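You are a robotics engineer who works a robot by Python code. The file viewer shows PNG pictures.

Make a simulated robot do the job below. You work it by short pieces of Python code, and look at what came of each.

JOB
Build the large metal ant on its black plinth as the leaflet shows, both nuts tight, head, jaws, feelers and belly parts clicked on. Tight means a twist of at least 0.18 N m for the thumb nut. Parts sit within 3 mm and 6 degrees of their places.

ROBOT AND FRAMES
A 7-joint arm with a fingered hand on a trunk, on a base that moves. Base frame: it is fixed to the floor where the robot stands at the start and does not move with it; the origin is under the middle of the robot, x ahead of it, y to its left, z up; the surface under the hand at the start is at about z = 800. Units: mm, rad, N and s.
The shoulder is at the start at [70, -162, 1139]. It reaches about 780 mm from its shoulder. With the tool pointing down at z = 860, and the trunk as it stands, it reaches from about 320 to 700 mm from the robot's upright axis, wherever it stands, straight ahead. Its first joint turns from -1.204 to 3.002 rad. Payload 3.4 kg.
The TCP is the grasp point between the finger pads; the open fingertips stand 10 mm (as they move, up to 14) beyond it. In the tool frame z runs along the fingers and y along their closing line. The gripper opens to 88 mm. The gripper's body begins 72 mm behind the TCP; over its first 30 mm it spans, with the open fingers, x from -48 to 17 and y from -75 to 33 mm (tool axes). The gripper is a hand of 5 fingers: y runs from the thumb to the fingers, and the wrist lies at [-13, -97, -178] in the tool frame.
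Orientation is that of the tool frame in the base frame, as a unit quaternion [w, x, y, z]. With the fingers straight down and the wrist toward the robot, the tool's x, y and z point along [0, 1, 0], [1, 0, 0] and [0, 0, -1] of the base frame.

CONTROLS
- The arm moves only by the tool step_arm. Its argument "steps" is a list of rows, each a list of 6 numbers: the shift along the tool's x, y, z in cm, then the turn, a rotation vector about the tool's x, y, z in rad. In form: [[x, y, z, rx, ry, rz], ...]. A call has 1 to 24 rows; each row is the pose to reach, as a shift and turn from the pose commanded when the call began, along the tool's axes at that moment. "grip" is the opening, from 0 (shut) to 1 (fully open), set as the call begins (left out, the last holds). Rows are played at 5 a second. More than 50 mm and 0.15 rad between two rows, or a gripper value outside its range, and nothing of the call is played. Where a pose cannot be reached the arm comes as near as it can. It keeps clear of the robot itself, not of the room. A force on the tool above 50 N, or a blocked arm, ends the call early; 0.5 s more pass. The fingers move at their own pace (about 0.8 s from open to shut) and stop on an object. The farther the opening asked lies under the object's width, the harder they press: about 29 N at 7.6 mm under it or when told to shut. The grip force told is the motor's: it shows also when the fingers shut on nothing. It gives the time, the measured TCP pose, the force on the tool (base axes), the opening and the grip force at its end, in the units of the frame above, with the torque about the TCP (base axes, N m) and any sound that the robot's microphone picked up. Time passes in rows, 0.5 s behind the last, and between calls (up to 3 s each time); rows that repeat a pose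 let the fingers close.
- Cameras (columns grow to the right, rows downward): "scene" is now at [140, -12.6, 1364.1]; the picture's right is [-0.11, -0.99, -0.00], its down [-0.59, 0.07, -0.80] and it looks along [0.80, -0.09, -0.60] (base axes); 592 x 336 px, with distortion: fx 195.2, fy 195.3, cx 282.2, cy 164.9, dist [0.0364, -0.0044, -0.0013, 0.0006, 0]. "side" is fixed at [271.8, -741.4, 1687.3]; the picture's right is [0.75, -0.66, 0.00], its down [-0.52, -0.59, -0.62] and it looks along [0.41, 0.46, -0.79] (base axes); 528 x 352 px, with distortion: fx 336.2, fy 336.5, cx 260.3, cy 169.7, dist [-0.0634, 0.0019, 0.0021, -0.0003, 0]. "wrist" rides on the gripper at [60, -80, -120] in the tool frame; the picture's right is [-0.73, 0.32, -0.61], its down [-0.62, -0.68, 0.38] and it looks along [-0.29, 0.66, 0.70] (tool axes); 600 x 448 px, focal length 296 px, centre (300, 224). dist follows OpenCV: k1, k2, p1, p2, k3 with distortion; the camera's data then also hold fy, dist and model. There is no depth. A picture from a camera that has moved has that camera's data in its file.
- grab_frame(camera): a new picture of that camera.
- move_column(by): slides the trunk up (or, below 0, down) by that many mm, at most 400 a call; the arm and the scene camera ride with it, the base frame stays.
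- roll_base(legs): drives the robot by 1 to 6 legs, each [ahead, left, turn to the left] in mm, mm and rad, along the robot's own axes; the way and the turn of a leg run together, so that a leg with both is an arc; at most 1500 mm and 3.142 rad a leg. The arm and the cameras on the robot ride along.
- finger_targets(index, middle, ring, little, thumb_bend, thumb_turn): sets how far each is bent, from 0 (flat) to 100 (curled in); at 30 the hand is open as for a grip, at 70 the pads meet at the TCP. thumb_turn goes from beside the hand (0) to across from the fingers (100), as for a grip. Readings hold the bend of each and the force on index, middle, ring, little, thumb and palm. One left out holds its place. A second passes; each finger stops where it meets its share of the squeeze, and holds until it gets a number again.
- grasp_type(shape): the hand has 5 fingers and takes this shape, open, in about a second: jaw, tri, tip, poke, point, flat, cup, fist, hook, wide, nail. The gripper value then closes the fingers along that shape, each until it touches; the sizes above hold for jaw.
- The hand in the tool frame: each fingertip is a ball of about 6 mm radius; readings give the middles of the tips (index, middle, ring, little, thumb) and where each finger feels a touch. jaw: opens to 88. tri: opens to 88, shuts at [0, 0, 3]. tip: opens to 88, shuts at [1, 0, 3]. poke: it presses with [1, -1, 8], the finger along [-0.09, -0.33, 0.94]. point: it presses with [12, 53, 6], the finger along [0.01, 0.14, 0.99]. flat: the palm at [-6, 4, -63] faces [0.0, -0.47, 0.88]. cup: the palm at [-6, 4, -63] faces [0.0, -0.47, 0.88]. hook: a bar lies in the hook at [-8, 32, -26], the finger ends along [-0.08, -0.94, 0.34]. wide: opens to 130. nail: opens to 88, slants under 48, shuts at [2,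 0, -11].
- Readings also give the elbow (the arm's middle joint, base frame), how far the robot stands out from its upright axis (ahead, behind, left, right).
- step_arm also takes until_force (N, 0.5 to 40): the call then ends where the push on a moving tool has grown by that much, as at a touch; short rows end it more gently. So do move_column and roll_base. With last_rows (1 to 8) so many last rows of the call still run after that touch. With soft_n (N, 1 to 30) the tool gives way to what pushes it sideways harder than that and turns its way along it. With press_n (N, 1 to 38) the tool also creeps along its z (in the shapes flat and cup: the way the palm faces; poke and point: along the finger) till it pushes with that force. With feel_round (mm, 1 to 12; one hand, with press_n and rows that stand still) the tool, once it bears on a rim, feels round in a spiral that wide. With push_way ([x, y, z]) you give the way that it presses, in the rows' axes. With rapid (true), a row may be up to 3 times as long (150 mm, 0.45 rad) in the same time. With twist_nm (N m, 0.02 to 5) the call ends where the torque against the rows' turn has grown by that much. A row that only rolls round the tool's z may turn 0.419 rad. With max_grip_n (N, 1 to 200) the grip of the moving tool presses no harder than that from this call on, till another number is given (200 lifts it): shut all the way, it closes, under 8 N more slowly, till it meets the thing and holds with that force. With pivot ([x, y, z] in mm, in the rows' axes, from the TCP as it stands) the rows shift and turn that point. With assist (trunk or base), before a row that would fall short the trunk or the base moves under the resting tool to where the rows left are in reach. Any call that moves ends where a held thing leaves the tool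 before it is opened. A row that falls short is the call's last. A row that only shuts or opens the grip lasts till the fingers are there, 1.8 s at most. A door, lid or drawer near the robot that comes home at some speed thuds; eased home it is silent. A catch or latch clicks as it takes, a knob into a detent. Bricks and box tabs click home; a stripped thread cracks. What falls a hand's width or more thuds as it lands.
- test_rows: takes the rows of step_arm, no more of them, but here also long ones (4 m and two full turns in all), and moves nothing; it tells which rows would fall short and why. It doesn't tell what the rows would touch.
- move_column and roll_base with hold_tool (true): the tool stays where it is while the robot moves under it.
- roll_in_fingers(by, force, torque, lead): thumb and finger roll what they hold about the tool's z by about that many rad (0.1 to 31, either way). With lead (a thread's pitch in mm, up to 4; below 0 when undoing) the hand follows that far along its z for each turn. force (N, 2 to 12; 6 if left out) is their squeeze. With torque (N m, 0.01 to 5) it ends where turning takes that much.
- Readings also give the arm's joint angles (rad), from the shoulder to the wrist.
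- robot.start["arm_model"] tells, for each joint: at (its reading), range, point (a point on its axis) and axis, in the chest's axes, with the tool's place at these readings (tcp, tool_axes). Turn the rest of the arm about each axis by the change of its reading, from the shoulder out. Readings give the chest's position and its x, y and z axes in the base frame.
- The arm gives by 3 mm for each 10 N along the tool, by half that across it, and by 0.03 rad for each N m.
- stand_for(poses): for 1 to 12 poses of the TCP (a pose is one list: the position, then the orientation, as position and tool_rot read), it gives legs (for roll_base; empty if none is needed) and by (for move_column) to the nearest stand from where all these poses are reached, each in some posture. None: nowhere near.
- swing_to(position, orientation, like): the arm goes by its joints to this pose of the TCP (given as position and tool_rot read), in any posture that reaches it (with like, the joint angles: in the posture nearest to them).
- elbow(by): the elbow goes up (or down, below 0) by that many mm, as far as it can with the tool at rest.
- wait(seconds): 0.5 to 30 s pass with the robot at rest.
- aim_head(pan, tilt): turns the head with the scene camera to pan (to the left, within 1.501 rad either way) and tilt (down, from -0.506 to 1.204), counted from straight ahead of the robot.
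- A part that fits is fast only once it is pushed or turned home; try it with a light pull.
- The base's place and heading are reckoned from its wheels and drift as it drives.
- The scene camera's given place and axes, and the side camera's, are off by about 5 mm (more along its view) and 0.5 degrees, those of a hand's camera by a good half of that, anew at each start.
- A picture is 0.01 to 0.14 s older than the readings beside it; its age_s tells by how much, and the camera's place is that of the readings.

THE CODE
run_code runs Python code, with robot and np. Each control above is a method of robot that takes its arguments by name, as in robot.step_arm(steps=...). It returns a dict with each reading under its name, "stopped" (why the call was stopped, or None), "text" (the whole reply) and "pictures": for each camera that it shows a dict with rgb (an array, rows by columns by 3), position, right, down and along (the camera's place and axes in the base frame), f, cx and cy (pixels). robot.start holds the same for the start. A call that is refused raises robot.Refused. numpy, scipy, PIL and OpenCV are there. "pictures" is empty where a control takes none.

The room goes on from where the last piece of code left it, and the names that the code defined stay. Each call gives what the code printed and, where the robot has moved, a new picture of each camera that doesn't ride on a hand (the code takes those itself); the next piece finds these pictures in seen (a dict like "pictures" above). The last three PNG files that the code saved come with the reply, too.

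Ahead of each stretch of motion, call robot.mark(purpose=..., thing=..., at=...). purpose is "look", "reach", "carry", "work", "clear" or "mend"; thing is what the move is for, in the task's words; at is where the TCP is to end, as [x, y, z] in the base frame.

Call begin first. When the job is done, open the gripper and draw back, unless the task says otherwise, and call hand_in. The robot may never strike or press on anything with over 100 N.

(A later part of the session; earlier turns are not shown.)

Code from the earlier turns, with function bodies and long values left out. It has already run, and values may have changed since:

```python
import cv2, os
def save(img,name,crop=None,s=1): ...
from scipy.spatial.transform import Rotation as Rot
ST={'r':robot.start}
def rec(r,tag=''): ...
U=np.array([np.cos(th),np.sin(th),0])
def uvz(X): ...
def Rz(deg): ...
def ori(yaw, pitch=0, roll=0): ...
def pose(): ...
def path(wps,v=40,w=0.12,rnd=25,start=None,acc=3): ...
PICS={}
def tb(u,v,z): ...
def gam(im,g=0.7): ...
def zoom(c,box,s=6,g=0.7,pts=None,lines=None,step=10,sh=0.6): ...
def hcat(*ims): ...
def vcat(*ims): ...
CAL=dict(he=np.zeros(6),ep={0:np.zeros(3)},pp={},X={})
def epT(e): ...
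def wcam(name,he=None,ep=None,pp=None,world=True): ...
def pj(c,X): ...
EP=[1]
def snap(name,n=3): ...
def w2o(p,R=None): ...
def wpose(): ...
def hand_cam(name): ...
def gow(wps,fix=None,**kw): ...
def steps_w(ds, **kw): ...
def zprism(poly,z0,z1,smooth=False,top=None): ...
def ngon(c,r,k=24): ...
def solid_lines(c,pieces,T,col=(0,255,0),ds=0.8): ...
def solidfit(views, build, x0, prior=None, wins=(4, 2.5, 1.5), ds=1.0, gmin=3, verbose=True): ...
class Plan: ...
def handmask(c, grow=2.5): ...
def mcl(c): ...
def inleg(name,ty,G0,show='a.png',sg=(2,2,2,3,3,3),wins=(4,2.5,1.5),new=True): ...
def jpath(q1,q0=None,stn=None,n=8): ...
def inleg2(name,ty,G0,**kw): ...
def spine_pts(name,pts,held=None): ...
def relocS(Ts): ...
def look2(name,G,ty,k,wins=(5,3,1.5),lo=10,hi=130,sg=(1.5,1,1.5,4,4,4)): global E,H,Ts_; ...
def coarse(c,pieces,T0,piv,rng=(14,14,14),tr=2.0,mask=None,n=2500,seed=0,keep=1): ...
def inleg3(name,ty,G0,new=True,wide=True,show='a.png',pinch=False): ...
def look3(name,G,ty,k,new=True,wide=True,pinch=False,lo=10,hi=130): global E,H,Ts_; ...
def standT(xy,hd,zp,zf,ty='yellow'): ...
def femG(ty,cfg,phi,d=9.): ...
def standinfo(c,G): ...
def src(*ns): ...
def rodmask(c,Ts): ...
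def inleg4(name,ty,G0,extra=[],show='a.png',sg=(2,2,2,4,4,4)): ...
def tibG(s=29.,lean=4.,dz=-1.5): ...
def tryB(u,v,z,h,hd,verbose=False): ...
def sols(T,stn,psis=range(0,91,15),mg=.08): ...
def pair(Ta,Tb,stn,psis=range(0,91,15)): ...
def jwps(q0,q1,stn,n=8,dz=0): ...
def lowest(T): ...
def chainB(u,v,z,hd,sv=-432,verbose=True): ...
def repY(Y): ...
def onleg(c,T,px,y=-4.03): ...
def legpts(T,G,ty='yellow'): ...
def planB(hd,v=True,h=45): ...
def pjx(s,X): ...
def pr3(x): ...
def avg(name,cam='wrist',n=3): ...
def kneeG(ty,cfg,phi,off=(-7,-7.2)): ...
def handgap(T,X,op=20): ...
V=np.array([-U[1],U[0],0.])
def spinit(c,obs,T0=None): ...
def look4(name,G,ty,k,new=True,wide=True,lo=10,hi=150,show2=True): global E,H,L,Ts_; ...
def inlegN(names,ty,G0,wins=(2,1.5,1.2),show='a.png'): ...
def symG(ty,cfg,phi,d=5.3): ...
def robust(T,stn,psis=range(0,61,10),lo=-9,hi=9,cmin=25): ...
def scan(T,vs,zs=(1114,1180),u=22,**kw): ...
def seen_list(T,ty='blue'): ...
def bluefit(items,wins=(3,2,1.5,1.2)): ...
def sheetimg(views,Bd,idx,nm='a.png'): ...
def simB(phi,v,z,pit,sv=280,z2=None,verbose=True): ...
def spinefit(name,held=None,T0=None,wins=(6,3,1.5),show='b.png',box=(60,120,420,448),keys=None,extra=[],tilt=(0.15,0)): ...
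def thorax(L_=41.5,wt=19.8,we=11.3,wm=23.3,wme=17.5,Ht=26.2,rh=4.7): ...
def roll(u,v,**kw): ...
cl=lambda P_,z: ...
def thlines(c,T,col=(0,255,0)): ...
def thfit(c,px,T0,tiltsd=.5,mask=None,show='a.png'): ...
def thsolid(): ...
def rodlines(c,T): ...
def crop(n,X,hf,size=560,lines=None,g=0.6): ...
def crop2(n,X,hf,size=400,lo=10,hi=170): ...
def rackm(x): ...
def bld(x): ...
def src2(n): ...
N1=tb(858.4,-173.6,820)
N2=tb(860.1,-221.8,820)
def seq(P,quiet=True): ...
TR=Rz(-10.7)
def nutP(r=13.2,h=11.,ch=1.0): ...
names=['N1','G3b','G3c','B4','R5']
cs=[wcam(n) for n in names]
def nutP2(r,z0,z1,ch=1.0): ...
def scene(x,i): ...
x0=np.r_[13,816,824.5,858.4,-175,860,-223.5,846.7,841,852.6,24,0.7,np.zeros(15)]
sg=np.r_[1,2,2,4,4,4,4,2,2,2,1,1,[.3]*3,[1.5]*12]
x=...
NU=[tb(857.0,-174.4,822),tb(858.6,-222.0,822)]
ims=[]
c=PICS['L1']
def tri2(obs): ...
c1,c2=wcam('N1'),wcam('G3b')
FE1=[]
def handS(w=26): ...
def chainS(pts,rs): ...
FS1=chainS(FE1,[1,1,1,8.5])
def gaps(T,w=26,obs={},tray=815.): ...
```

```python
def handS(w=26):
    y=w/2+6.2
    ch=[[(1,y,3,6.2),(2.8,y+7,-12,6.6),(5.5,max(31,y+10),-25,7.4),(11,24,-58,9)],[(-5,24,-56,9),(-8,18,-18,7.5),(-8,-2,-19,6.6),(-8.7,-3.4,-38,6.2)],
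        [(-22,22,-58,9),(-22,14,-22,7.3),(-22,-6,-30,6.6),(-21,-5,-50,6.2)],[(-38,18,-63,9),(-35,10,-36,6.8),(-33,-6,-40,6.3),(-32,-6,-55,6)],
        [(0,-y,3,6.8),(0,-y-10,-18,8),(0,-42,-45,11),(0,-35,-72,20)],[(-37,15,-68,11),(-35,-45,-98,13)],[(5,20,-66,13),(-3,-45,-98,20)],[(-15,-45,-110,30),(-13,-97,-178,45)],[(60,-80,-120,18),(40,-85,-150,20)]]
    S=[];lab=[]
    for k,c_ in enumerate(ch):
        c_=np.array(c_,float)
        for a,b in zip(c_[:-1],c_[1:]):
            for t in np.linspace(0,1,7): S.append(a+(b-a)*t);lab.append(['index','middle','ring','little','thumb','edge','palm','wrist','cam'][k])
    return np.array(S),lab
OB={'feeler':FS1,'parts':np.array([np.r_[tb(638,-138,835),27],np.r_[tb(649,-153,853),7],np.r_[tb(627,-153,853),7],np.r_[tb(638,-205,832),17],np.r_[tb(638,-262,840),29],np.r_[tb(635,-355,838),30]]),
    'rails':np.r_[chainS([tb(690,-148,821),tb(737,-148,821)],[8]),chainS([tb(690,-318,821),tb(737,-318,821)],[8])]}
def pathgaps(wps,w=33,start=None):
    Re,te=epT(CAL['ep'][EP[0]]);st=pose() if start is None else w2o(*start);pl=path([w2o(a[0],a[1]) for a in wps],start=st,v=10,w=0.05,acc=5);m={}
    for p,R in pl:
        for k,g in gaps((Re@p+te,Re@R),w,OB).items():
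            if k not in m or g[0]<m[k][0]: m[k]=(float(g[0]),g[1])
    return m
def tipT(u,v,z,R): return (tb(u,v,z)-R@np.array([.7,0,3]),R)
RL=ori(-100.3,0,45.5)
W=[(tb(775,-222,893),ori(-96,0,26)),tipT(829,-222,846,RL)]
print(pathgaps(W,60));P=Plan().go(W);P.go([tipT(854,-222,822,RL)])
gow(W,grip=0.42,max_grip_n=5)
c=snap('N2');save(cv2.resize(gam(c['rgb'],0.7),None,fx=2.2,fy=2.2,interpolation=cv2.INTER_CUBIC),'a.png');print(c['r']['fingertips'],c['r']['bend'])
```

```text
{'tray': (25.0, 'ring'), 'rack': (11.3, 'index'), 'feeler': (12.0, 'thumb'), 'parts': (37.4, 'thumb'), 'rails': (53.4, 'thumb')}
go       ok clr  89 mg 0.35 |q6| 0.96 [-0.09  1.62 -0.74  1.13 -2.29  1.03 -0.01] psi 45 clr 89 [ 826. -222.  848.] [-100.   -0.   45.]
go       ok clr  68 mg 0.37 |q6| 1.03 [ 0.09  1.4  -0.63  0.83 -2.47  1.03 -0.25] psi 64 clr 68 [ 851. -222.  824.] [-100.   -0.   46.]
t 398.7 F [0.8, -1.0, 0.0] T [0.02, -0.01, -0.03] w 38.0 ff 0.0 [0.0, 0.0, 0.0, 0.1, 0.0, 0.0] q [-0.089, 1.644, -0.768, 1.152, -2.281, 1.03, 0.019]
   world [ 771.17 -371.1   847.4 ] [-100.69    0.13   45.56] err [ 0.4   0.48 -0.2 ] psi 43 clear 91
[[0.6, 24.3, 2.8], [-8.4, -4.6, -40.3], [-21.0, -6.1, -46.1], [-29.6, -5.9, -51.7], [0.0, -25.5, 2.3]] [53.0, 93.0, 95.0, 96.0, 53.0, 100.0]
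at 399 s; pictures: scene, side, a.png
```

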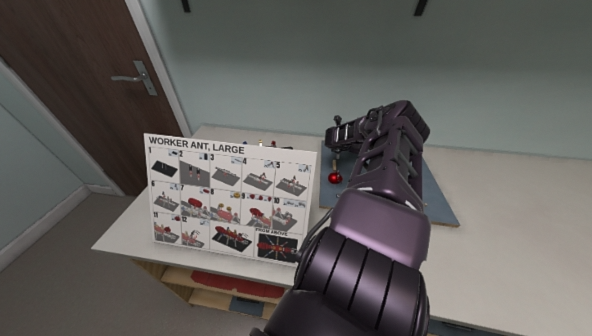

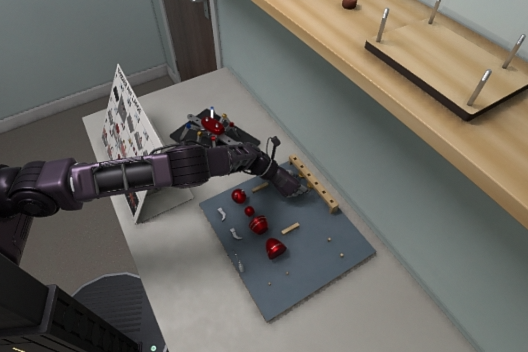

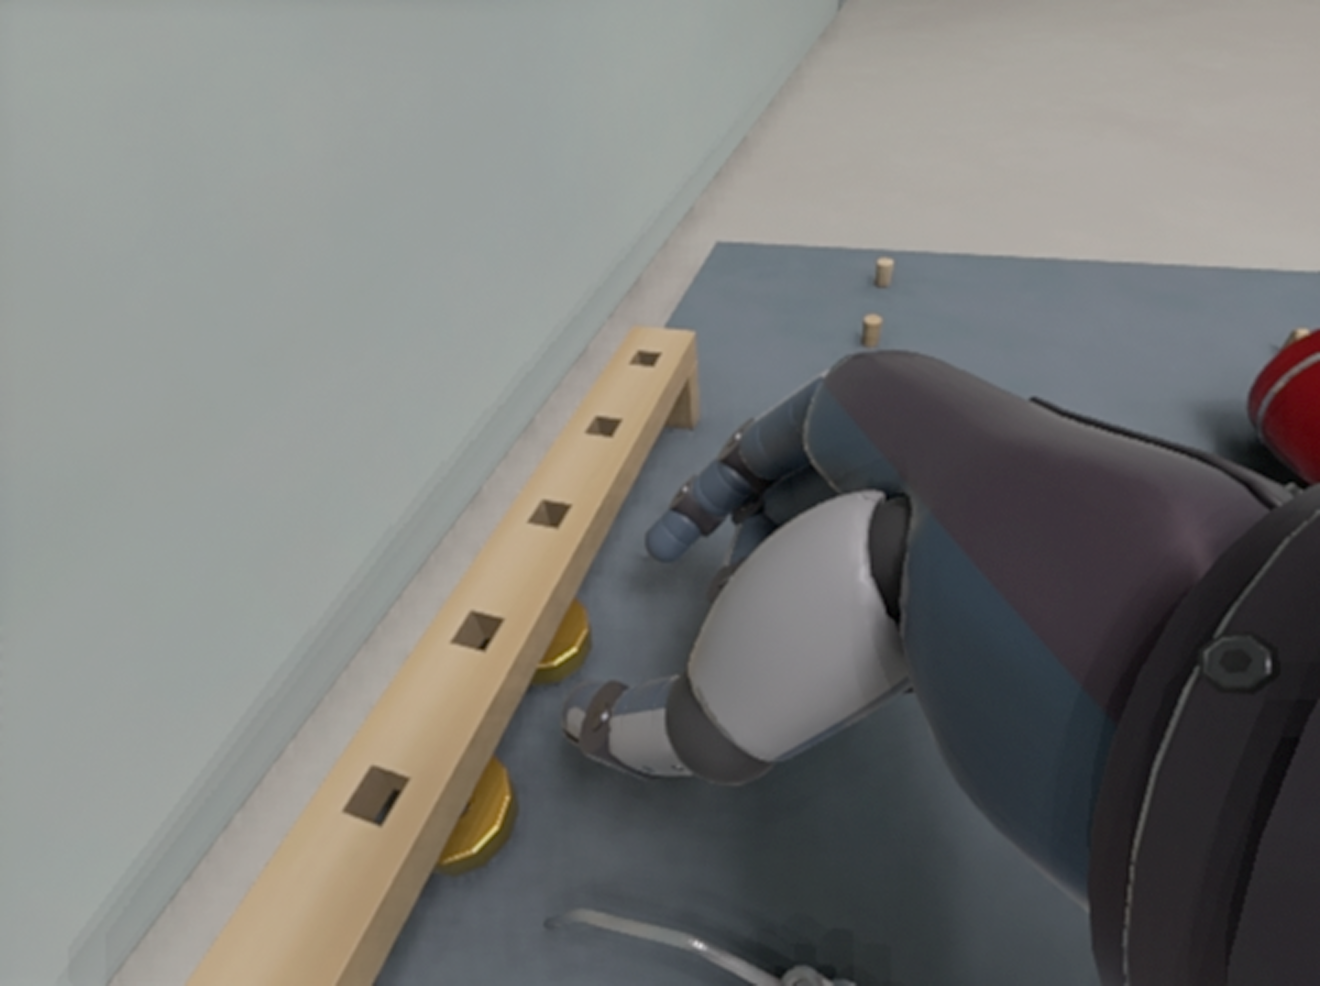

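```python
XS=x[:12].copy();XS[1]=817.6
def rackscene(xs=XS,nuts=(0,1)):
    r,z0,z1,u1,v1,u2,v2,ru,rz0,rz1,rw,rs=xs
    P_=[zprism(ngon(p,r,24),z0,z1,smooth=True) for i,p in enumerate(((u1,v1),(u2,v2))) if i in nuts]+[zprism([(ru+rs,-337.5),(ru+rs+rw,-337.5),(ru-rs+rw,-107),(ru-rs,-107)],rz0,rz1)]
    return P_
def holeP():
    return [zprism(np.array([(-1,-1),(1,-1),(1,1),(-1,1)])*4.4+uvz(CAL['X']['rack_h%d'%i])[:2]+[.2,-.2],852.55,852.63) for i in range(1,7)]
def offs(name,nuts=(0,1),show='a.png'):
    c=wcam(name);P_=rackscene(nuts=nuts)+holeP();piv=tb(855,-200,830)
    def B(d):
        R=Rot.from_rotvec(np.radians(d[3:6])).as_matrix();return [(P_,(piv-R@piv+tb(*d[:3]),R@TR))]
    d=solidfit([(c,handmask(c))],B,np.zeros(6),lambda d:d/np.array([3,3,3,.25,.25,.3]),wins=(5,3,2,1.5))
    save(zoom(c,(130,140,370,420),3.6,lines=solid_lines(c,*B(d)[0]),step=20),show);return d
d=offs('N2')
p,R=wpose();print('tips',[uvz(p+R@np.array(t)).round(1) for t in np.array(ST['r']['fingertips'])[[0,4]]])
```

```text
solidfit n [1005] median 0.15 
  x [ 0.8   0.03 -0.46 -0.09  0.16 -0.34] 
  sd [0.12 0.11 0.18 0.09 0.13 0.06]
tips [array([ 829.1, -245.8,  845.9]), array([ 828.3, -196. ,  845.7])]
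at 399 s; pictures: a.png
```

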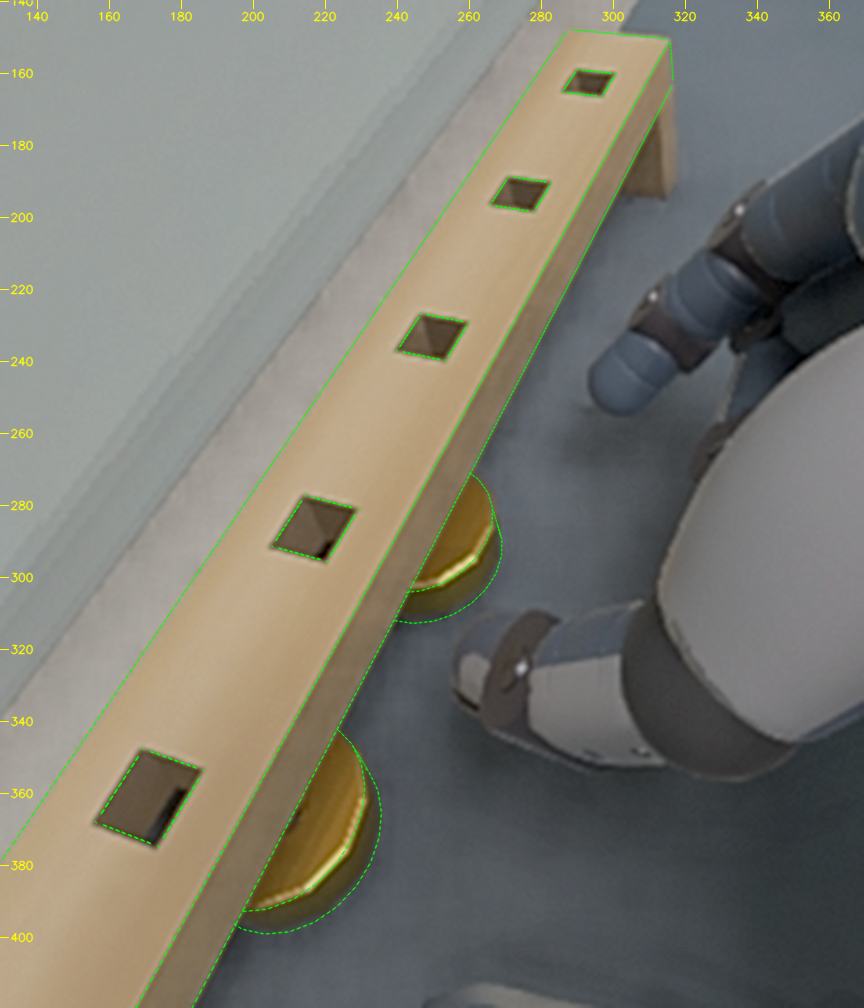

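```python
def tipsw():
    p,R=wpose();return np.array([uvz(p+R@np.array(t)) for t in np.array(ST['r']['fingertips'])[[0,4]]])
t0=tipsw().mean(0)
ds=[tb(*(np.array(a)-t0)) for a in ((835,-222,838.5),(842,-222,831),(848,-222,825),(852,-222,822.6),(854.5,-222,821.8))]
r=steps_w(ds,grip=0.385,until_force=4)
print(r['stopped'],tipsw(),r['fingertips'],r.get('finger touches'))
c=snap('N3');d=offs('N3');print(r['text'])
```

```text
t 400.8 F [-0.4, 0.7, 2.1] T [0.12, -0.03, -0.03] w 34.6 ff 0.0 [0.5, 0.0, 0.0, 0.0, 3.2, 0.1] q [0.087, 1.417, -0.651, 0.848, -2.45, 1.031, -0.232]
   > touch: [-, -, -, -, [-4.2, -25.2, 9.3]]
   moved [ 26.55  -5.63 -23.7 ] world [ 797.72 -376.73  823.7 ] [-100.54    0.07   45.56] clear 70
None [[ 856.5  -245.16  821.42]
 [ 856.42 -198.96  822.85]] [[0.2, 23.1, 3.5], [-7.6, -3.8, -39.9], [-21.0, -6.1, -46.1], [-29.9, -7.1, -52.5], [1.3, -23.1, 2.5]] None
solidfit n [826] median 0.14 
  x [ 1.41  0.16 -0.63 -0.06  0.15 -0.27] 
  sd [0.08 0.1  0.14 0.07 0.13 0.04]
time_s: 400.8
position: [784.2, -390.4, 823.7]
tool_rot: [0.041, 0.917, -0.096, 0.385]
force: [-0.4, 0.7, 2.1]
ft_torque: [0.12, -0.03, -0.03]
gripper_width: 34.6
finger_force: 0.0
shape: tip
bend: [55.0, 93.0, 95.0, 96.0, 54.0, 100.0]
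finger forces: [0.5, 0.0, 0.0, 0.0, 3.2, 0.1]
fingertips: [[0.2, 23.1, 3.5], [-7.6, -3.8, -39.9], [-21.0, -6.1, -46.1], [-29.9, -7.1, -52.5], [1.3, -23.1, 2.5]]
touch: [-, -, -, -, [-4.2, -25.2, 9.3]]
joint angles: [0.087, 1.417, -0.651, 0.848, -2.45, 1.031, -0.232]
elbow: [440.7, -288.0, 1065.1]
joints allow a turn about the tool's z of: [0.524, -0.524]
trunk travel left (down, up): [-610.0, 330.0]
robot x, y, heading: [4.1, -99.1, 0.953]
stands out: [296.0, 261.0, 261.0, 826.0]
chest position: [5.3, -100.9, 1126.5]
chest axes: [[0.5787, 0.8155, 0.0005], [-0.8155, 0.5787, 0.0022], [0.0015, -0.0017, 1.0]]
head pan, tilt: [-1.0, 0.749]
at 401 s; pictures: scene, side, a.png
```

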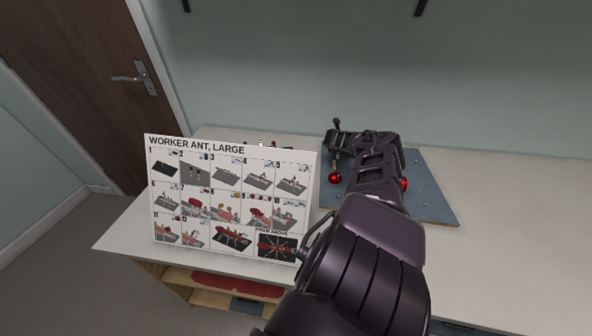

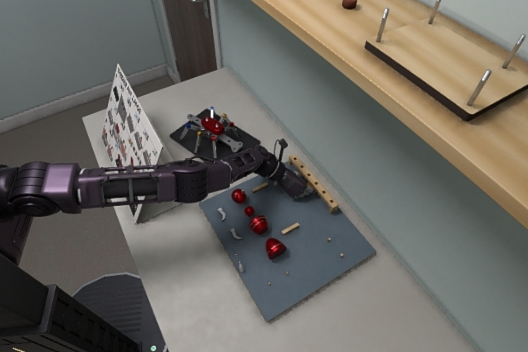

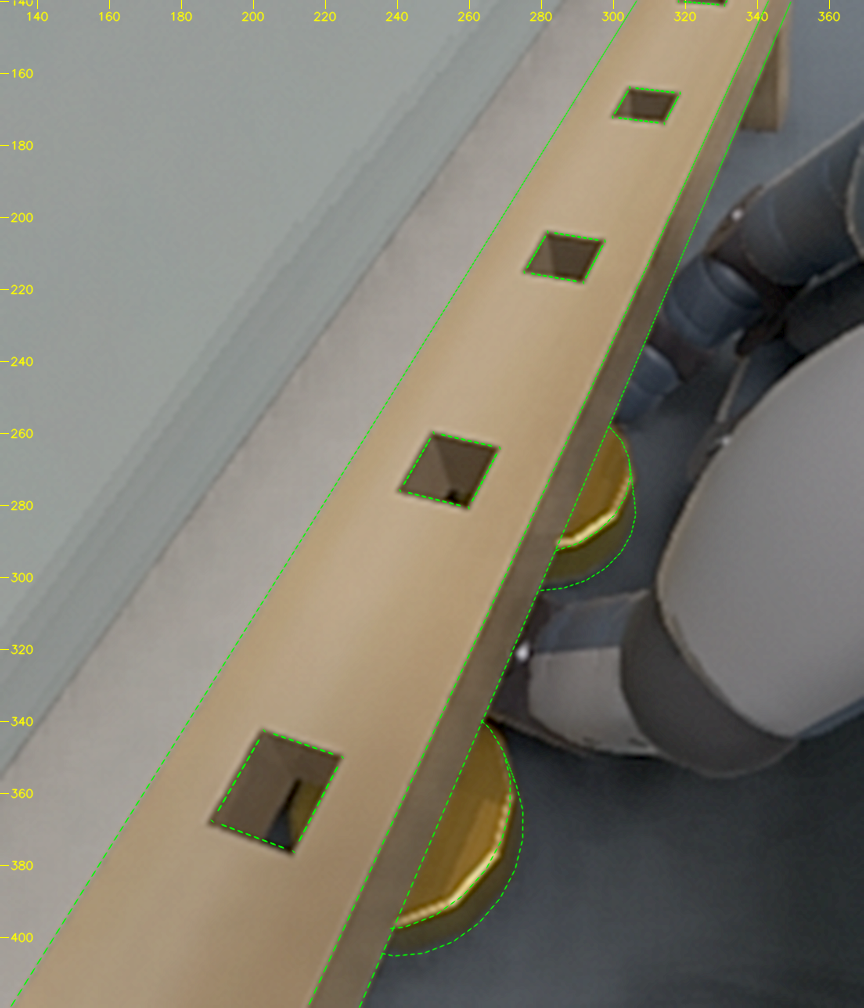

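```python
r=steps_w([[0,0,.6]]*5,grip=0.2,max_grip_n=5)
print(tipsw(),r['fingertips']);c=snap('N4');d=offs('N4')
```

```text
t 402.3 F [-1.3, 1.2, 2.2] T [-0.01, -0.02, 0.0] w 20.6 ff 5.5 [5.0, 0.1, 0.1, 0.0, 4.8, 0.0] q [0.082, 1.421, -0.653, 0.853, -2.447, 1.031, -0.227]
   > mean force: [-0.45, 0.14, 2.22]
   > touch: [[-1.2, 13.8, 5.6], -, -, -, [0.2, -13.8, 4.4]]
   moved [-0.29 -0.31  0.3 ] world [ 797.43 -377.03  824.  ] [-100.62    0.28   45.58] clear 71
[[ 855.73 -238.63  821.98]
 [ 856.32 -205.53  822.46]] [[0.0, 16.2, 3.0], [-7.1, -3.7, -44.8], [-20.9, -4.3, -50.7], [-30.0, -5.4, -56.0], [0.9, -16.9, 3.0]]
solidfit n [817] median 0.14 
  x [ 1.39  0.23 -0.66 -0.21  0.17 -0.33] 
  sd [0.08 0.1  0.14 0.07 0.13 0.04]
at 402 s; pictures: scene, side, a.png
```

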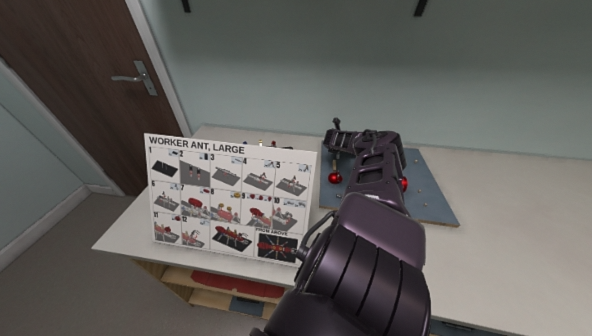

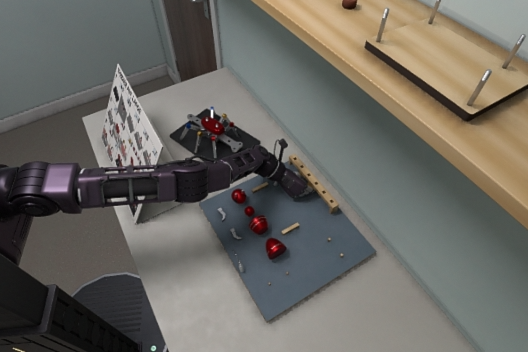

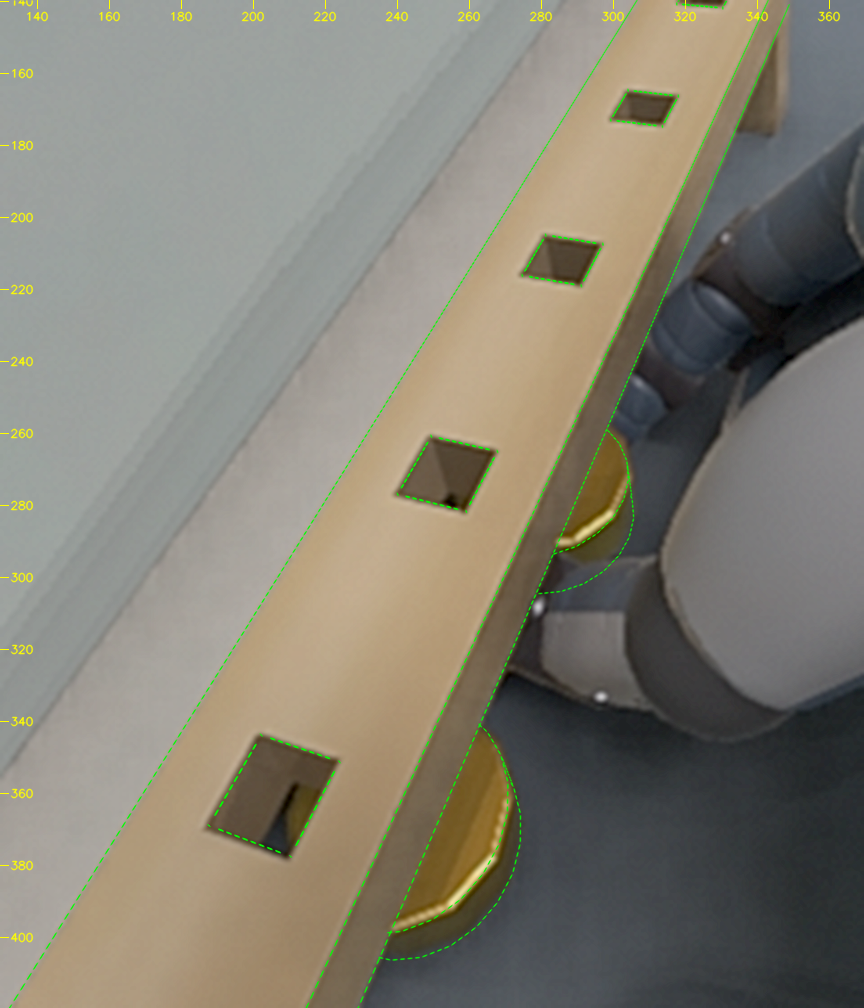

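```python
robot.mark(purpose='carry',thing='thumb nut, out from under the rack',at=[float(a) for a in w2o(tb(789,-262,825))])
ds=[tb(*a) for a in ((-2,0,.5),(-5,0,1),(-9,0,1.2),(-14,-1,1.2))]
r=steps_w(ds,until_force=4);print(r['stopped'],tipsw())
c=snap('N5');save(zoom(c,(130,140,370,420),3.6,step=20),'a.png')
```

```text
t 403.6 F [0.8, 0.8, 0.1] T [0.0, -0.01, 0.02] w 20.6 ff 2.7 [2.8, 0.1, 0.1, 0.0, 3.3, 0.0] q [-0.033, 1.506, -0.693, 0.993, -2.379, 1.031, -0.091]
   > touch: [[1.7, 13.0, 4.1], -, -, -, [1.2, -13.0, 3.7]]
   moved [-15.04   1.32   0.1 ] world [ 782.39 -375.71  824.1 ] [-100.54    0.07   45.56] clear 80
None [[ 840.38 -241.71  822.51]
 [ 841.05 -207.11  823.54]]
at 404 s; pictures: scene, side, a.png
```

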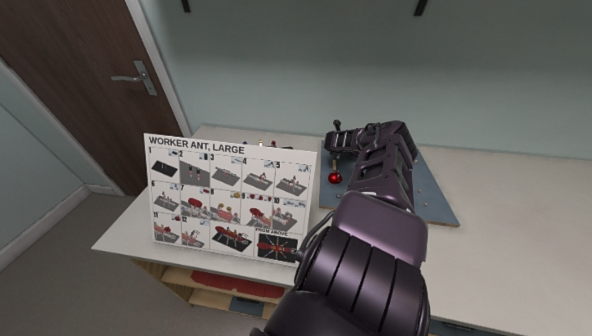

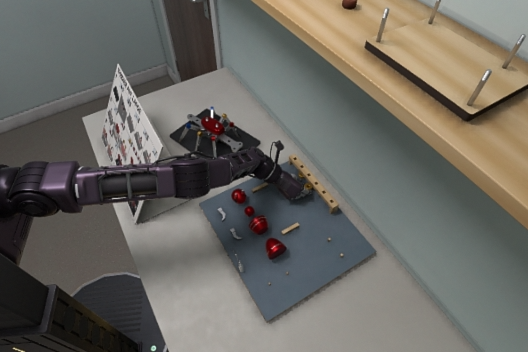

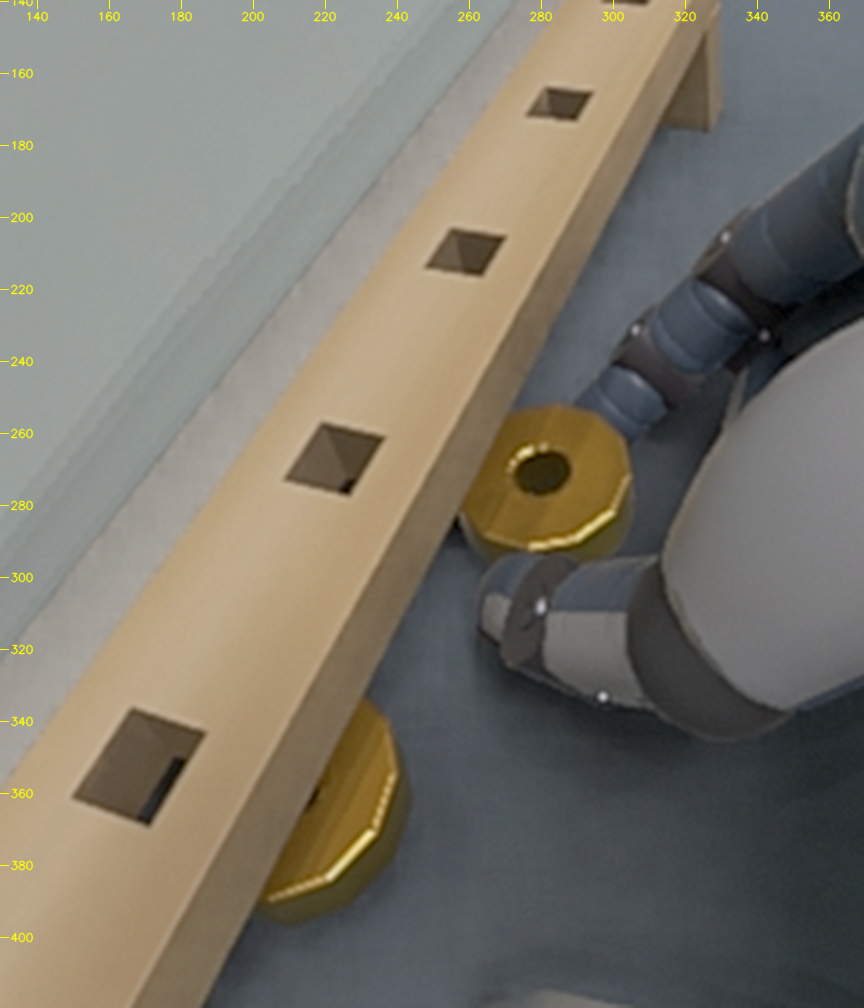

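```python
t0=tipsw().mean(0);D=np.array([790,-270,t0[2]])-t0
ds=[tb(*(D*f)) for f in (.08,.25,.47,.7,.9,1)]
r=steps_w(ds);print(r['stopped'],tipsw())
c=snap('N6');save(zoom(c,(130,140,370,420),3.6,step=20),'a.png')
# clearance options for the second nut
for th in (42,45.5):
  for dy in (0,10,16):
    for pit in (0,-8):
      R=Rz(pit)@ori(-100.3,0,th) ;T=(tb(854.5,-174.4-dy,822)-R@[.7,0,3],R);print(th,dy,pit,gaps(T,33,{'feeler':FS1}))
```

```text
t 405.1 F [0.2, 0.0, 0.5] T [-0.03, 0.01, -0.02] w 20.6 ff 2.9 [2.7, 0.0, 0.0, 0.1, 2.8, 0.1] q [-0.244, 1.756, -0.988, 1.323, -2.288, 0.843, 0.372]
   > touch: [[1.0, 13.7, 4.1], -, -, -, [1.8, -11.3, 3.9]]
   moved [-59.3  -36.21   0.1 ] world [ 723.09 -411.92  824.2 ] [-100.54    0.07   45.56] clear 100
None [[ 788.83 -288.3   822.61]
 [ 788.16 -253.81  822.85]]
42 0 0 {'tray': (np.float64(3.1), 'ring'), 'rack': (np.float64(-2.8), 'index'), 'feeler': (np.float64(-1.6), 'edge')}
42 0 -8 {'tray': (np.float64(3.1), 'ring'), 'rack': (np.float64(-3.2), 'thumb'), 'feeler': (np.float64(-5.9), 'edge')}
42 10 0 {'tray': (np.float64(3.1), 'ring'), 'rack': (np.float64(-2.8), 'index'), 'feeler': (np.float64(2.6), 'edge')}
42 10 -8 {'tray': (np.float64(3.1), 'ring'), 'rack': (np.float64(-3.2), 'thumb'), 'feeler': (np.float64(-2.5), 'edge')}
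42 16 0 {'tray': (np.float64(3.1), 'ring'), 'rack': (np.float64(-2.8), 'index'), 'feeler': (np.float64(5.2), 'edge')}
42 16 -8 {'tray': (np.float64(3.1), 'ring'), 'rack': (np.float64(-3.2), 'thumb'), 'feeler': (np.float64(0.4), 'edge')}
45.5 0 0 {'tray': (np.float64(1.0), 'ring'), 'rack': (np.float64(-1.6), 'index'), 'feeler': (np.float64(-4.8), 'edge')}
45.5 0 -8 {'tray': (np.float64(1.0), 'ring'), 'rack': (np.float64(-1.9), 'thumb'), 'feeler': (np.float64(-9.4), 'edge')}
45.5 10 0 {'tray': (np.float64(1.0), 'ring'), 'rack': (np.float64(-1.6), 'index'), 'feeler': (np.float64(-0.6), 'edge')}
45.5 10 -8 {'tray': (np.float64(1.0), 'ring'), 'rack': (np.float64(-1.9), 'thumb'), 'feeler': (np.float64(-6.2), 'edge')}
45.5 16 0 {'tray': (np.float64(1.0), 'ring'), 'rack': (np.float64(-1.6), 'index'), 'feeler': (np.float64(2.1), 'thumb')}
45.5 16 -8 {'tray': (np.float64(1.0), 'ring'), 'rack': (np.float64(-1.9), 'thumb'), 'feeler': (np.float64(-3.6), 'edge')}
at 405 s; pictures: scene, side, a.png
```

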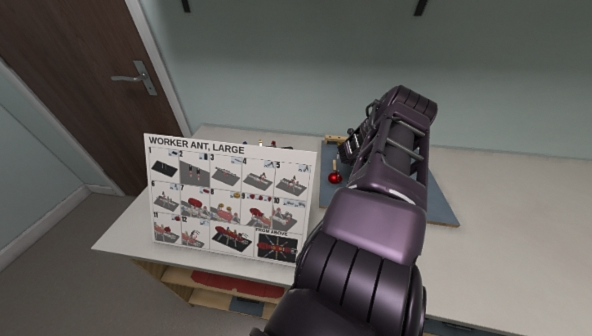

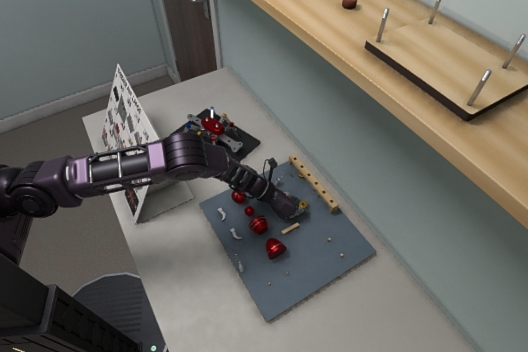

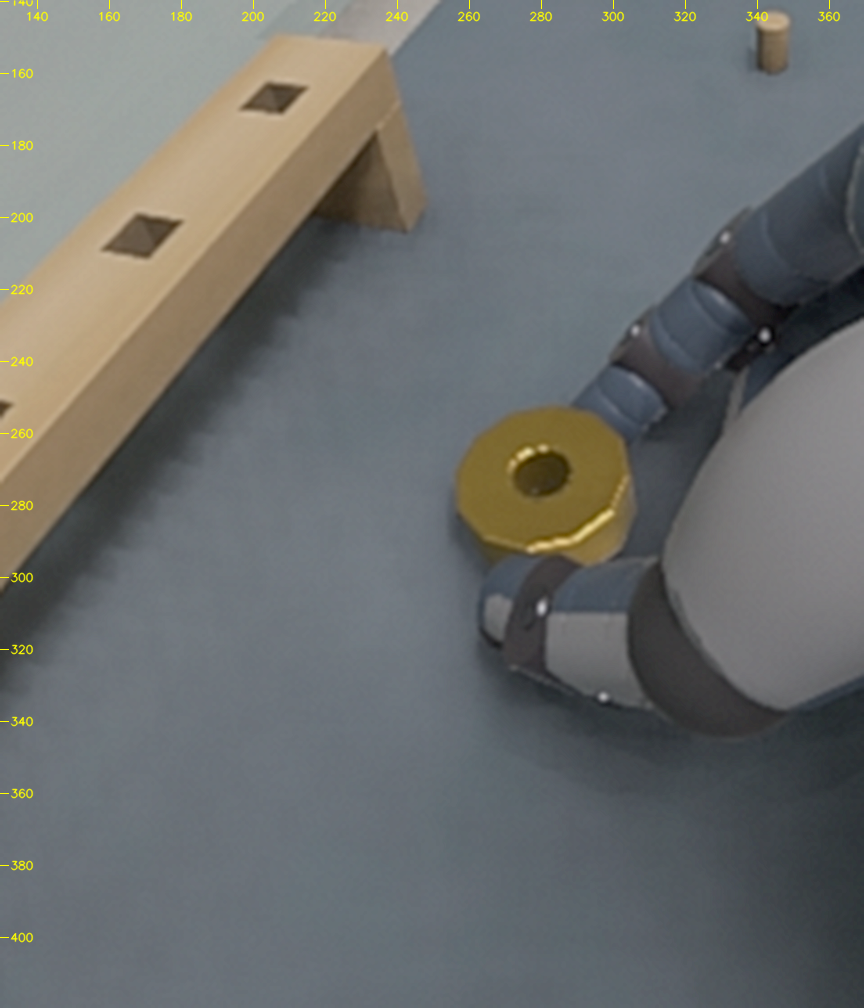

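```python
def lpose(th,ph,rz,ui,v=-174.4,zi=821.7,y=17.3):
    R=Rz(rz)@ori(-100.3,0,th)@Rot.from_euler('x',ph,degrees=True).as_matrix()
    ti=R@np.array([.3,y,3.]);tt=R@np.array([.9,-y,2.7]);m=(ti+tt)/2
    p=tb(ui,v,0)-m;p[2]=max(zi-ti[2],zi+1.3-tt[2]);return (p,R),uvz(p+ti),uvz(p+tt)
res=[]
for th in (41,43,45):
  for ph in (0,4,7,10):
    for rz in (0,3,6,9):
        for ui in np.arange(857,845,-.25):
            T,ti,tt=lpose(th,ph,rz,ui);g=gaps(T,30,{'feeler':FS1})
            if g['rack'][0]>=-1.9: break
        cl=(tt-ti)[:2];cl/=np.linalg.norm(cl);off=abs(np.cross(cl,np.array([857,-174.4])-ti[:2]))
        res.append((th,ph,rz,ui,round(off,1),ti[2].round(1),tt[2].round(1),g['feeler'][0],g['feeler'][1],g['tray'][0]))
for r_ in res:
    if r_[7]>2 and r_[6]<825.5: print(*r_)
```

```text
41 0 9 847.75 9.1 822.4 823.0 3.3 little 4.3
41 4 3 850.0 7.0 821.7 824.1 2.2 little 3.8
41 4 6 848.5 8.4 821.7 824.1 4.4 little 3.8
41 4 9 846.75 10.0 821.7 824.1 6.7 little 3.8
43 0 9 848.5 8.4 822.4 823.0 3.1 little 3.1
43 4 6 849.25 7.7 821.7 824.1 4.2 little 2.6
43 4 9 847.5 9.3 821.7 824.1 5.3 thumb 2.6
43 7 0 851.5 5.5 821.7 825.4 2.1 little 2.6
43 7 3 850.0 6.9 821.7 825.4 4.3 little 2.6
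43 7 6 848.25 8.6 821.7 825.4 6.5 thumb 2.6
43 7 9 846.5 10.2 821.7 825.4 5.0 thumb 2.6
45 0 9 849.25 7.7 822.4 823.0 3.2 little 2.0
45 4 6 850.0 6.9 821.7 824.0 4.2 little 1.4
45 4 9 848.25 8.6 821.7 824.0 3.7 thumb 1.4
45 7 3 850.75 6.2 821.7 825.3 4.2 little 1.5
45 7 6 849.0 7.9 821.7 825.3 4.8 thumb 1.5
45 7 9 847.25 9.5 821.7 825.3 3.3 thumb 1.5
at 405 s; pictures: none, as the robot has not moved
```

```python
HM=dict(yi=None,yt=None,xi=1.)
def handS(w=26):
    y=w/2+6.2;yi=HM['yi'] if HM['yi'] is not None else y;yt=HM['yt'] if HM['yt'] is not None else y;xi=HM['xi']
    ch=[[(xi,yi,3,6.2),(xi+(11-xi)*.18,yi*.75+12,-11,6.6),(xi+(11-xi)*.45,yi*.4+25,-25,7.4),(11,24,-58,9)],[(-5,24,-56,9),(-8,18,-18,7.5),(-8,-2,-19,6.6),(-8.7,-3.4,-44,6.2)],
        [(-22,22,-58,9),(-22,14,-22,7.3),(-22,-6,-30,6.6),(-21,-5,-52,6.2)],[(-38,18,-63,9),(-35,10,-36,6.8),(-33,-6,-40,6.3),(-31,-5,-57,6)],
        [(0,-yt,3,7.5),(0,-yt*.8-13,-16,8.3),(1,-yt*.4-32,-45,10),(3,-35,-72,16)],[(-37,12,-70,11),(-36,-45,-100,13)],[(5,20,-66,13),(-3,-45,-98,20)],[(-15,-45,-110,30),(-13,-97,-178,45)],[(60,-80,-120,18),(40,-85,-150,20)]]
    S=[];lab=[]
    for k,c_ in enumerate(ch):
        c_=np.array(c_,float)
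        for a,b in zip(c_[:-1],c_[1:]):
            for t in np.linspace(0,1,7): S.append(a+(b-a)*t);lab.append(['index','middle','ring','little','thumb','edge','palm','wrist','cam'][k])
    return np.array(S),lab
c=wcam('N4');print('calib',gaps((c['tp']-tb(1.4,.2,-.66),c['tR']),21))
HM.update(yi=4.,yt=30.5,xi=5.3)
def lpose(th,ph,rho,rz,ui,v=-174.4,zi=821.7):
    R=Rz(rz)@ori(-100.3,0,th)@Rot.from_euler('x',ph,degrees=True).as_matrix()@Rot.from_euler('z',rho,degrees=True).as_matrix()
    ti=R@np.array([HM['xi'],HM['yi'],3.]);tt=R@np.array([.3,-HM['yt'],2.7]);m=(ti+tt)/2
    p=tb(ui,v,0)-m;p[2]=max(zi-ti[2],zi+1.3-tt[2]);return (p,R),uvz(p+ti),uvz(p+tt)
for th in (39,42,45):
  for ph in (0,4,8):
    for rho in (4,8):
      for rz in (-3,0,3):
        for ui in np.arange(858,845,-.25):
            T,ti,tt=lpose(th,ph,rho,rz,ui);g=gaps(T,30,{'feeler':FS1})
            if g['rack'][0]>=-1.6: break
        ex=min(gaps((T[0]+tb(0,-d_,0),T[1]),30,{'feeler':FS1})['feeler'] for d_ in range(0,45,4))
        cl=(tt-ti)[:2];cl/=np.linalg.norm(cl);e=np.array([857,-174.4])-ti[:2];off=abs(cl[0]*e[1]-cl[1]*e[0])
        if off<6 and g['tray'][0]>0.5 and max(ti[2],tt[2])<824.6: print(th,ph,rho,rz,ui,'off',off.round(1),ti[2].round(1),tt[2].round(1),g['feeler'][0],g['feeler'][1],'exit',ex[0],ex[1],'tray',g['tray'][0],g['rack'][1])
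```

```text
calib {'tray': (np.float64(2.1), 'ring'), 'rack': (np.float64(-2.5), 'index')}
39 0 4 -3 852.75 off 4.2 824.4 823.0 4.6 little exit 4.6 little tray 3.9 thumb
39 0 4 0 852.0 off 5.0 824.4 823.0 6.9 little exit 6.3 thumb tray 3.9 index
39 0 8 -3 851.25 off 5.7 822.9 823.0 1.5 little exit 1.5 little tray 2.1 thumb
39 0 8 0 852.75 off 4.2 822.9 823.0 5.0 little exit 5.0 little tray 2.1 thumb
39 0 8 3 853.5 off 3.5 822.9 823.0 8.1 edge exit 8.0 thumb tray 2.1 index
39 4 4 -3 853.75 off 3.2 822.5 823.0 7.7 edge exit 7.7 edge tray 1.6 thumb
39 4 4 0 852.25 off 4.7 822.5 823.0 10.2 edge exit 5.9 thumb tray 1.6 index
39 4 8 -3 852.0 off 5.0 821.7 823.7 5.0 little exit 5.0 little tray 0.6 thumb
39 4 8 0 853.25 off 3.7 821.7 823.7 8.6 little exit 8.6 little tray 0.6 thumb
39 4 8 3 853.25 off 3.7 821.7 823.7 10.8 edge exit 7.6 thumb tray 0.6 index
42 0 4 -3 854.0 off 3.0 824.5 823.0 2.7 edge exit 2.7 edge tray 2.1 thumb
42 0 4 0 853.25 off 3.7 824.5 823.0 5.5 edge exit 5.4 thumb tray 2.1 index
42 0 4 3 851.5 off 5.5 824.5 823.0 8.0 edge exit 3.2 thumb tray 2.1 index
at 405 s; pictures: none, as the robot has not moved
```

```python
T1,ti,tt=lpose(38.5,3.5,6.5,1.5,853.0);print(ti,tt,gaps(T1,30,OB))
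T1=(T1[0]+tb(1.2,.2,-.5),T1[1])
p,R=wpose();PRE=(T1[0]-T1[1][:,2]*33,T1[1])
W=[(p+[0,0,1],R),(p+tb(2,2,22),R),(PRE[0]+tb(-8,-30,4),T1[1]),PRE]
HM.update(yi=None,yt=None,xi=1.);print(pathgaps(W,38));Plan().go(W).go([T1])
robot.mark(purpose='clear',thing='first thumb nut',at=[float(a) for a in w2o(p+tb(2,2,22))])
r=steps_w([[0,0,-.3]]*2,grip=0.42)
robot.mark(purpose='reach',thing='second thumb nut under the rack',at=[float(a) for a in w2o(T1[0])])
gow(W[1:],v=30)
r=rec(robot.finger_targets(index=65,thumb_bend=42));print(r['fingertips'],r['bend'],tipsw())
c=snap('N7');d=offs('N7',nuts=(0,));save(cv2.resize(gam(c['rgb'],0.7),None,fx=2.2,fy=2.2,interpolation=cv2.INTER_CUBIC),'b.png')
```

```text
[ 854.75 -191.73  821.76] [ 851.25 -157.07  823.  ] {'tray': (np.float64(1.1), 'ring'), 'rack': (np.float64(-1.3), 'index'), 'feeler': (np.float64(10.1), 'edge'), 'parts': (np.float64(85.0), 'wrist'), 'rails': (np.float64(40.9), 'edge')}
{'tray': (2.9, 'ring'), 'rack': (7.6, 'thumb'), 'feeler': (7.7, 'thumb'), 'parts': (24.5, 'edge'), 'rails': (18.4, 'ring')}
go       ok clr  82 mg 0.31 |q6| 0.83 [-0.07  1.55 -0.51  1.02 -2.17  1.1  -0.3 ] psi 60 clr 82 [ 829. -190.  847.] [-102.   -7.   38.]
go       ok clr  53 mg 0.28 |q6| 1.11 [ 0.23  1.32 -0.45  0.74 -2.44  1.12 -0.52] psi 83 clr 53 [ 850. -187.  821.] [-102.   -7.   38.]
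t 406.9 F [-0.2, -0.1, 0.7] T [0.03, 0.0, 0.01] w 38.7 ff 0.2 [0.0, 0.1, 0.0, 0.1, 1.1, 0.1] q [-0.244, 1.754, -0.986, 1.323, -2.286, 0.845, 0.37]
   > touch: [-, -, -, -, [-4.3, -28.9, 9.6]]
   moved [-0.31  0.39 -0.4 ] world [ 722.78 -411.53  823.8 ] [-100.69    0.13   45.56] clear 100
t 408.6 F [0.5, -0.7, -0.4] T [-0.02, -0.02, -0.03] w 36.8 ff 0.1 [0.0, 0.0, 0.1, 0.0, 0.1, 0.1] q [-0.112, 1.595, -0.532, 1.051, -2.119, 1.065, -0.272]
   world [ 780.71 -340.94  846.3 ] [-101.45   -7.11   37.82] err [ 0.84 -0.21 -0.31] psi 56 clear 85
[[3.9, 17.4, 4.4], [-6.8, -2.9, -38.8], [-20.5, -5.6, -46.0], [-30.2, -7.0, -52.2], [-2.0, -37.6, 2.5]] [59.0, 93.0, 95.0, 96.0, 43.0, 100.0] [[ 836.17 -206.82  843.09]
 [ 830.85 -151.92  847.73]]
solidfit n [1077] median 0.14 
  x [ 0.74 -0.91 -0.39 -0.23  0.39 -0.19] 
  sd [0.07 0.06 0.13 0.08 0.15 0.03]
at 410 s; pictures: scene, side, a.png, b.png
```

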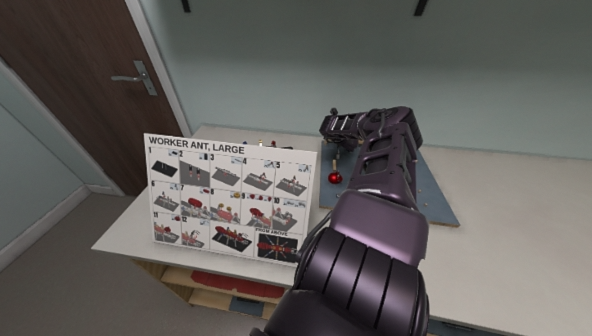

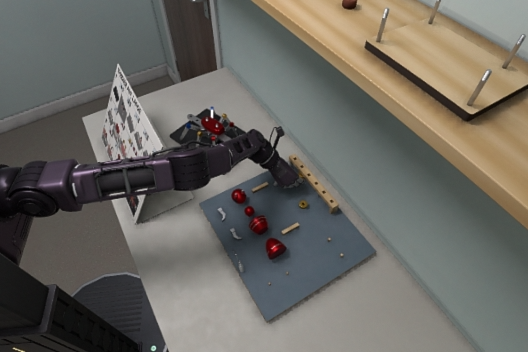

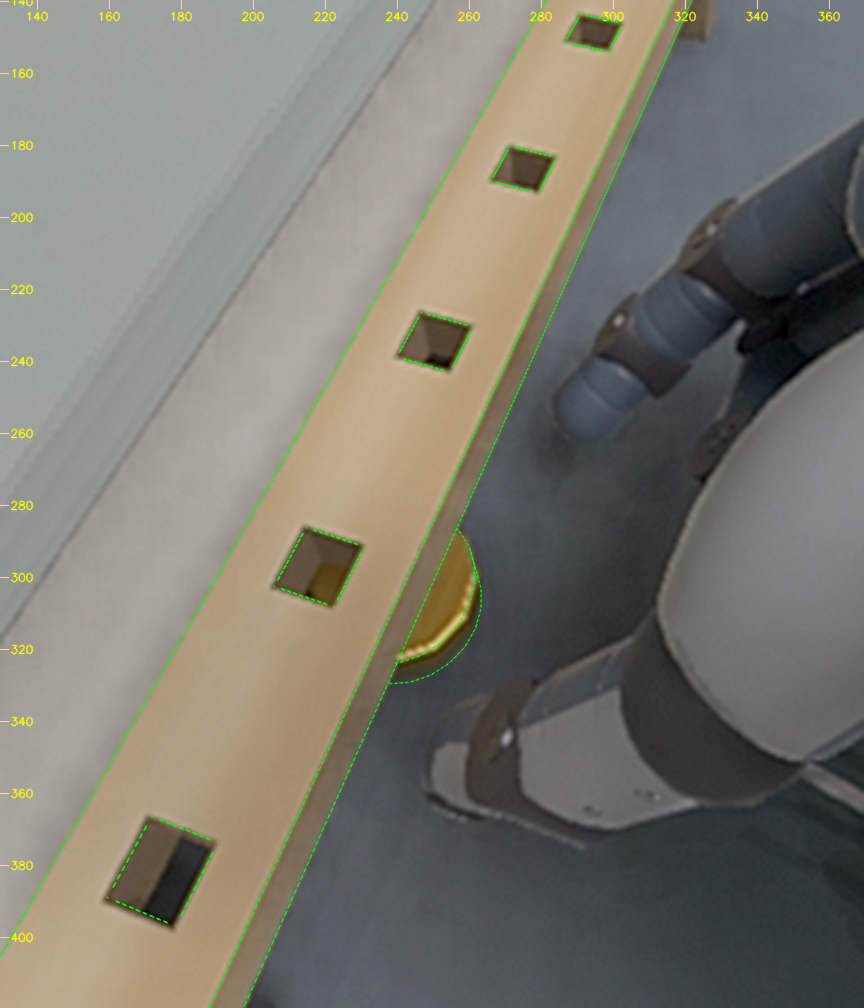

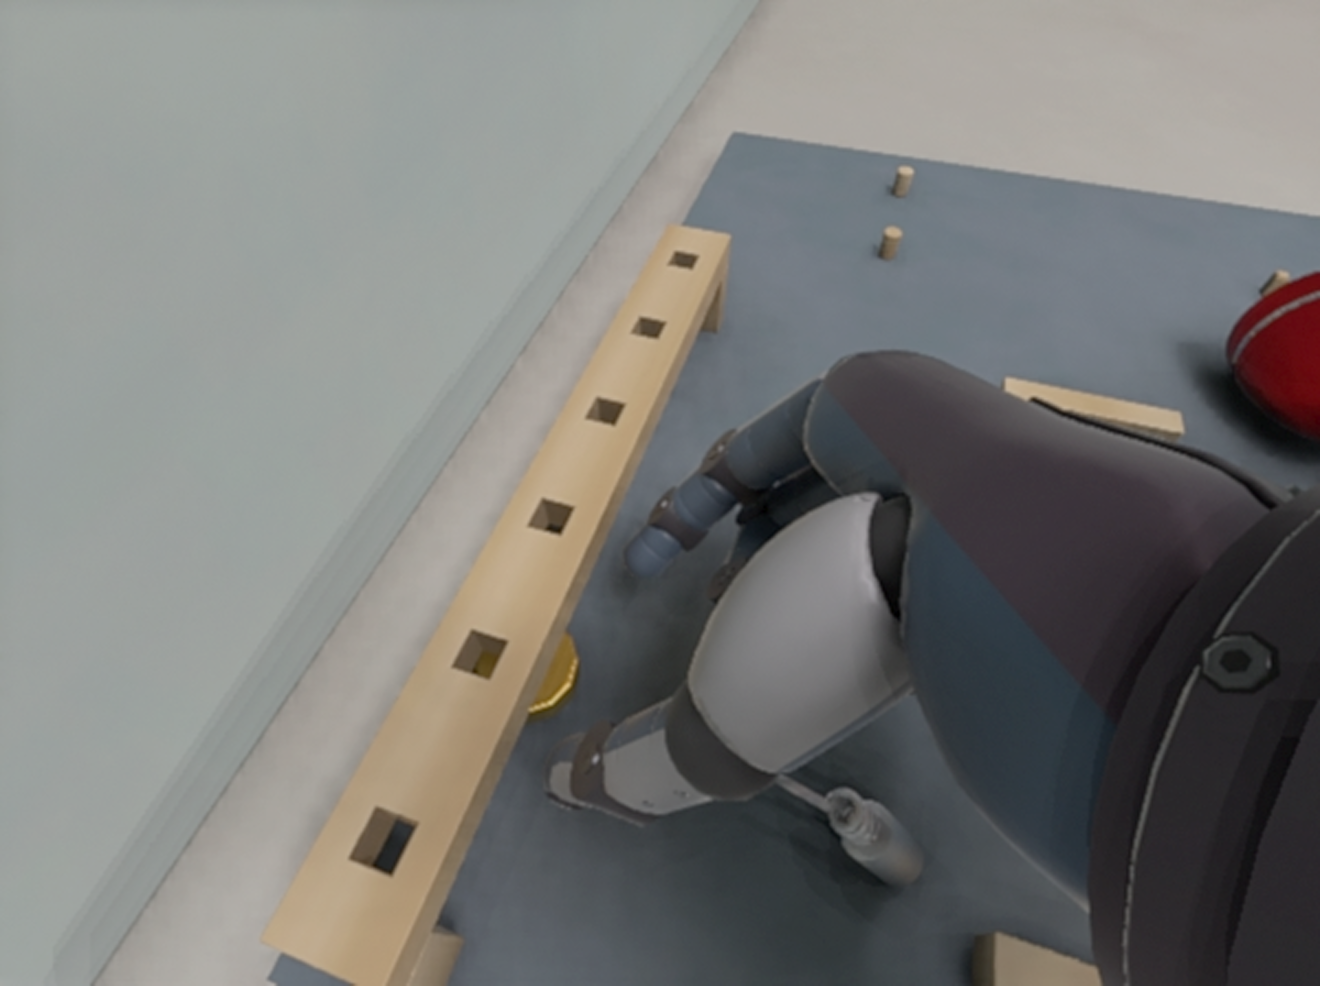

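```python
print(c['r']['fingertips'],c['r']['bend']);r=robot.grab_frame(camera='wrist');print({k:r[k] for k in r if k in('fingertips','bend','time_s','shape','finger forces')})
```

```text
[[3.9, 17.4, 4.4], [-6.8, -2.9, -38.8], [-20.5, -5.6, -46.0], [-30.2, -7.0, -52.2], [-2.0, -37.6, 2.5]] [59.0, 93.0, 95.0, 96.0, 43.0, 100.0]
{}
at 410 s; pictures: none, as the robot has not moved
```

```python
c=snap('N7b');h=hand_cam('N7b')
for t in ((5.3,17.4,3.5),(5.3,10.5,3.5),(3.9,17.4,4.4)): print(t,pj(h,t))
h2=hand_cam('N2');print(pj(h2,(0.6,24.3,2.8)))
save(hcat(zoom(h,(270,200,350,280),7,pts=pj(h,[(5.3,17.4,3.5),(5.3,10.5,3.5)])),zoom(h2,(270,200,350,280),7,pts=pj(h2,[(0.6,24.3,2.8)]))),'a.png')
```

```text
(5.3, 17.4, 3.5) [291.44 248.75]
(5.3, 10.5, 3.5) [287.15 258.01]
(3.9, 17.4, 4.4) [292.31 250.75]
[302.1  244.48]
at 410 s; pictures: a.png
```

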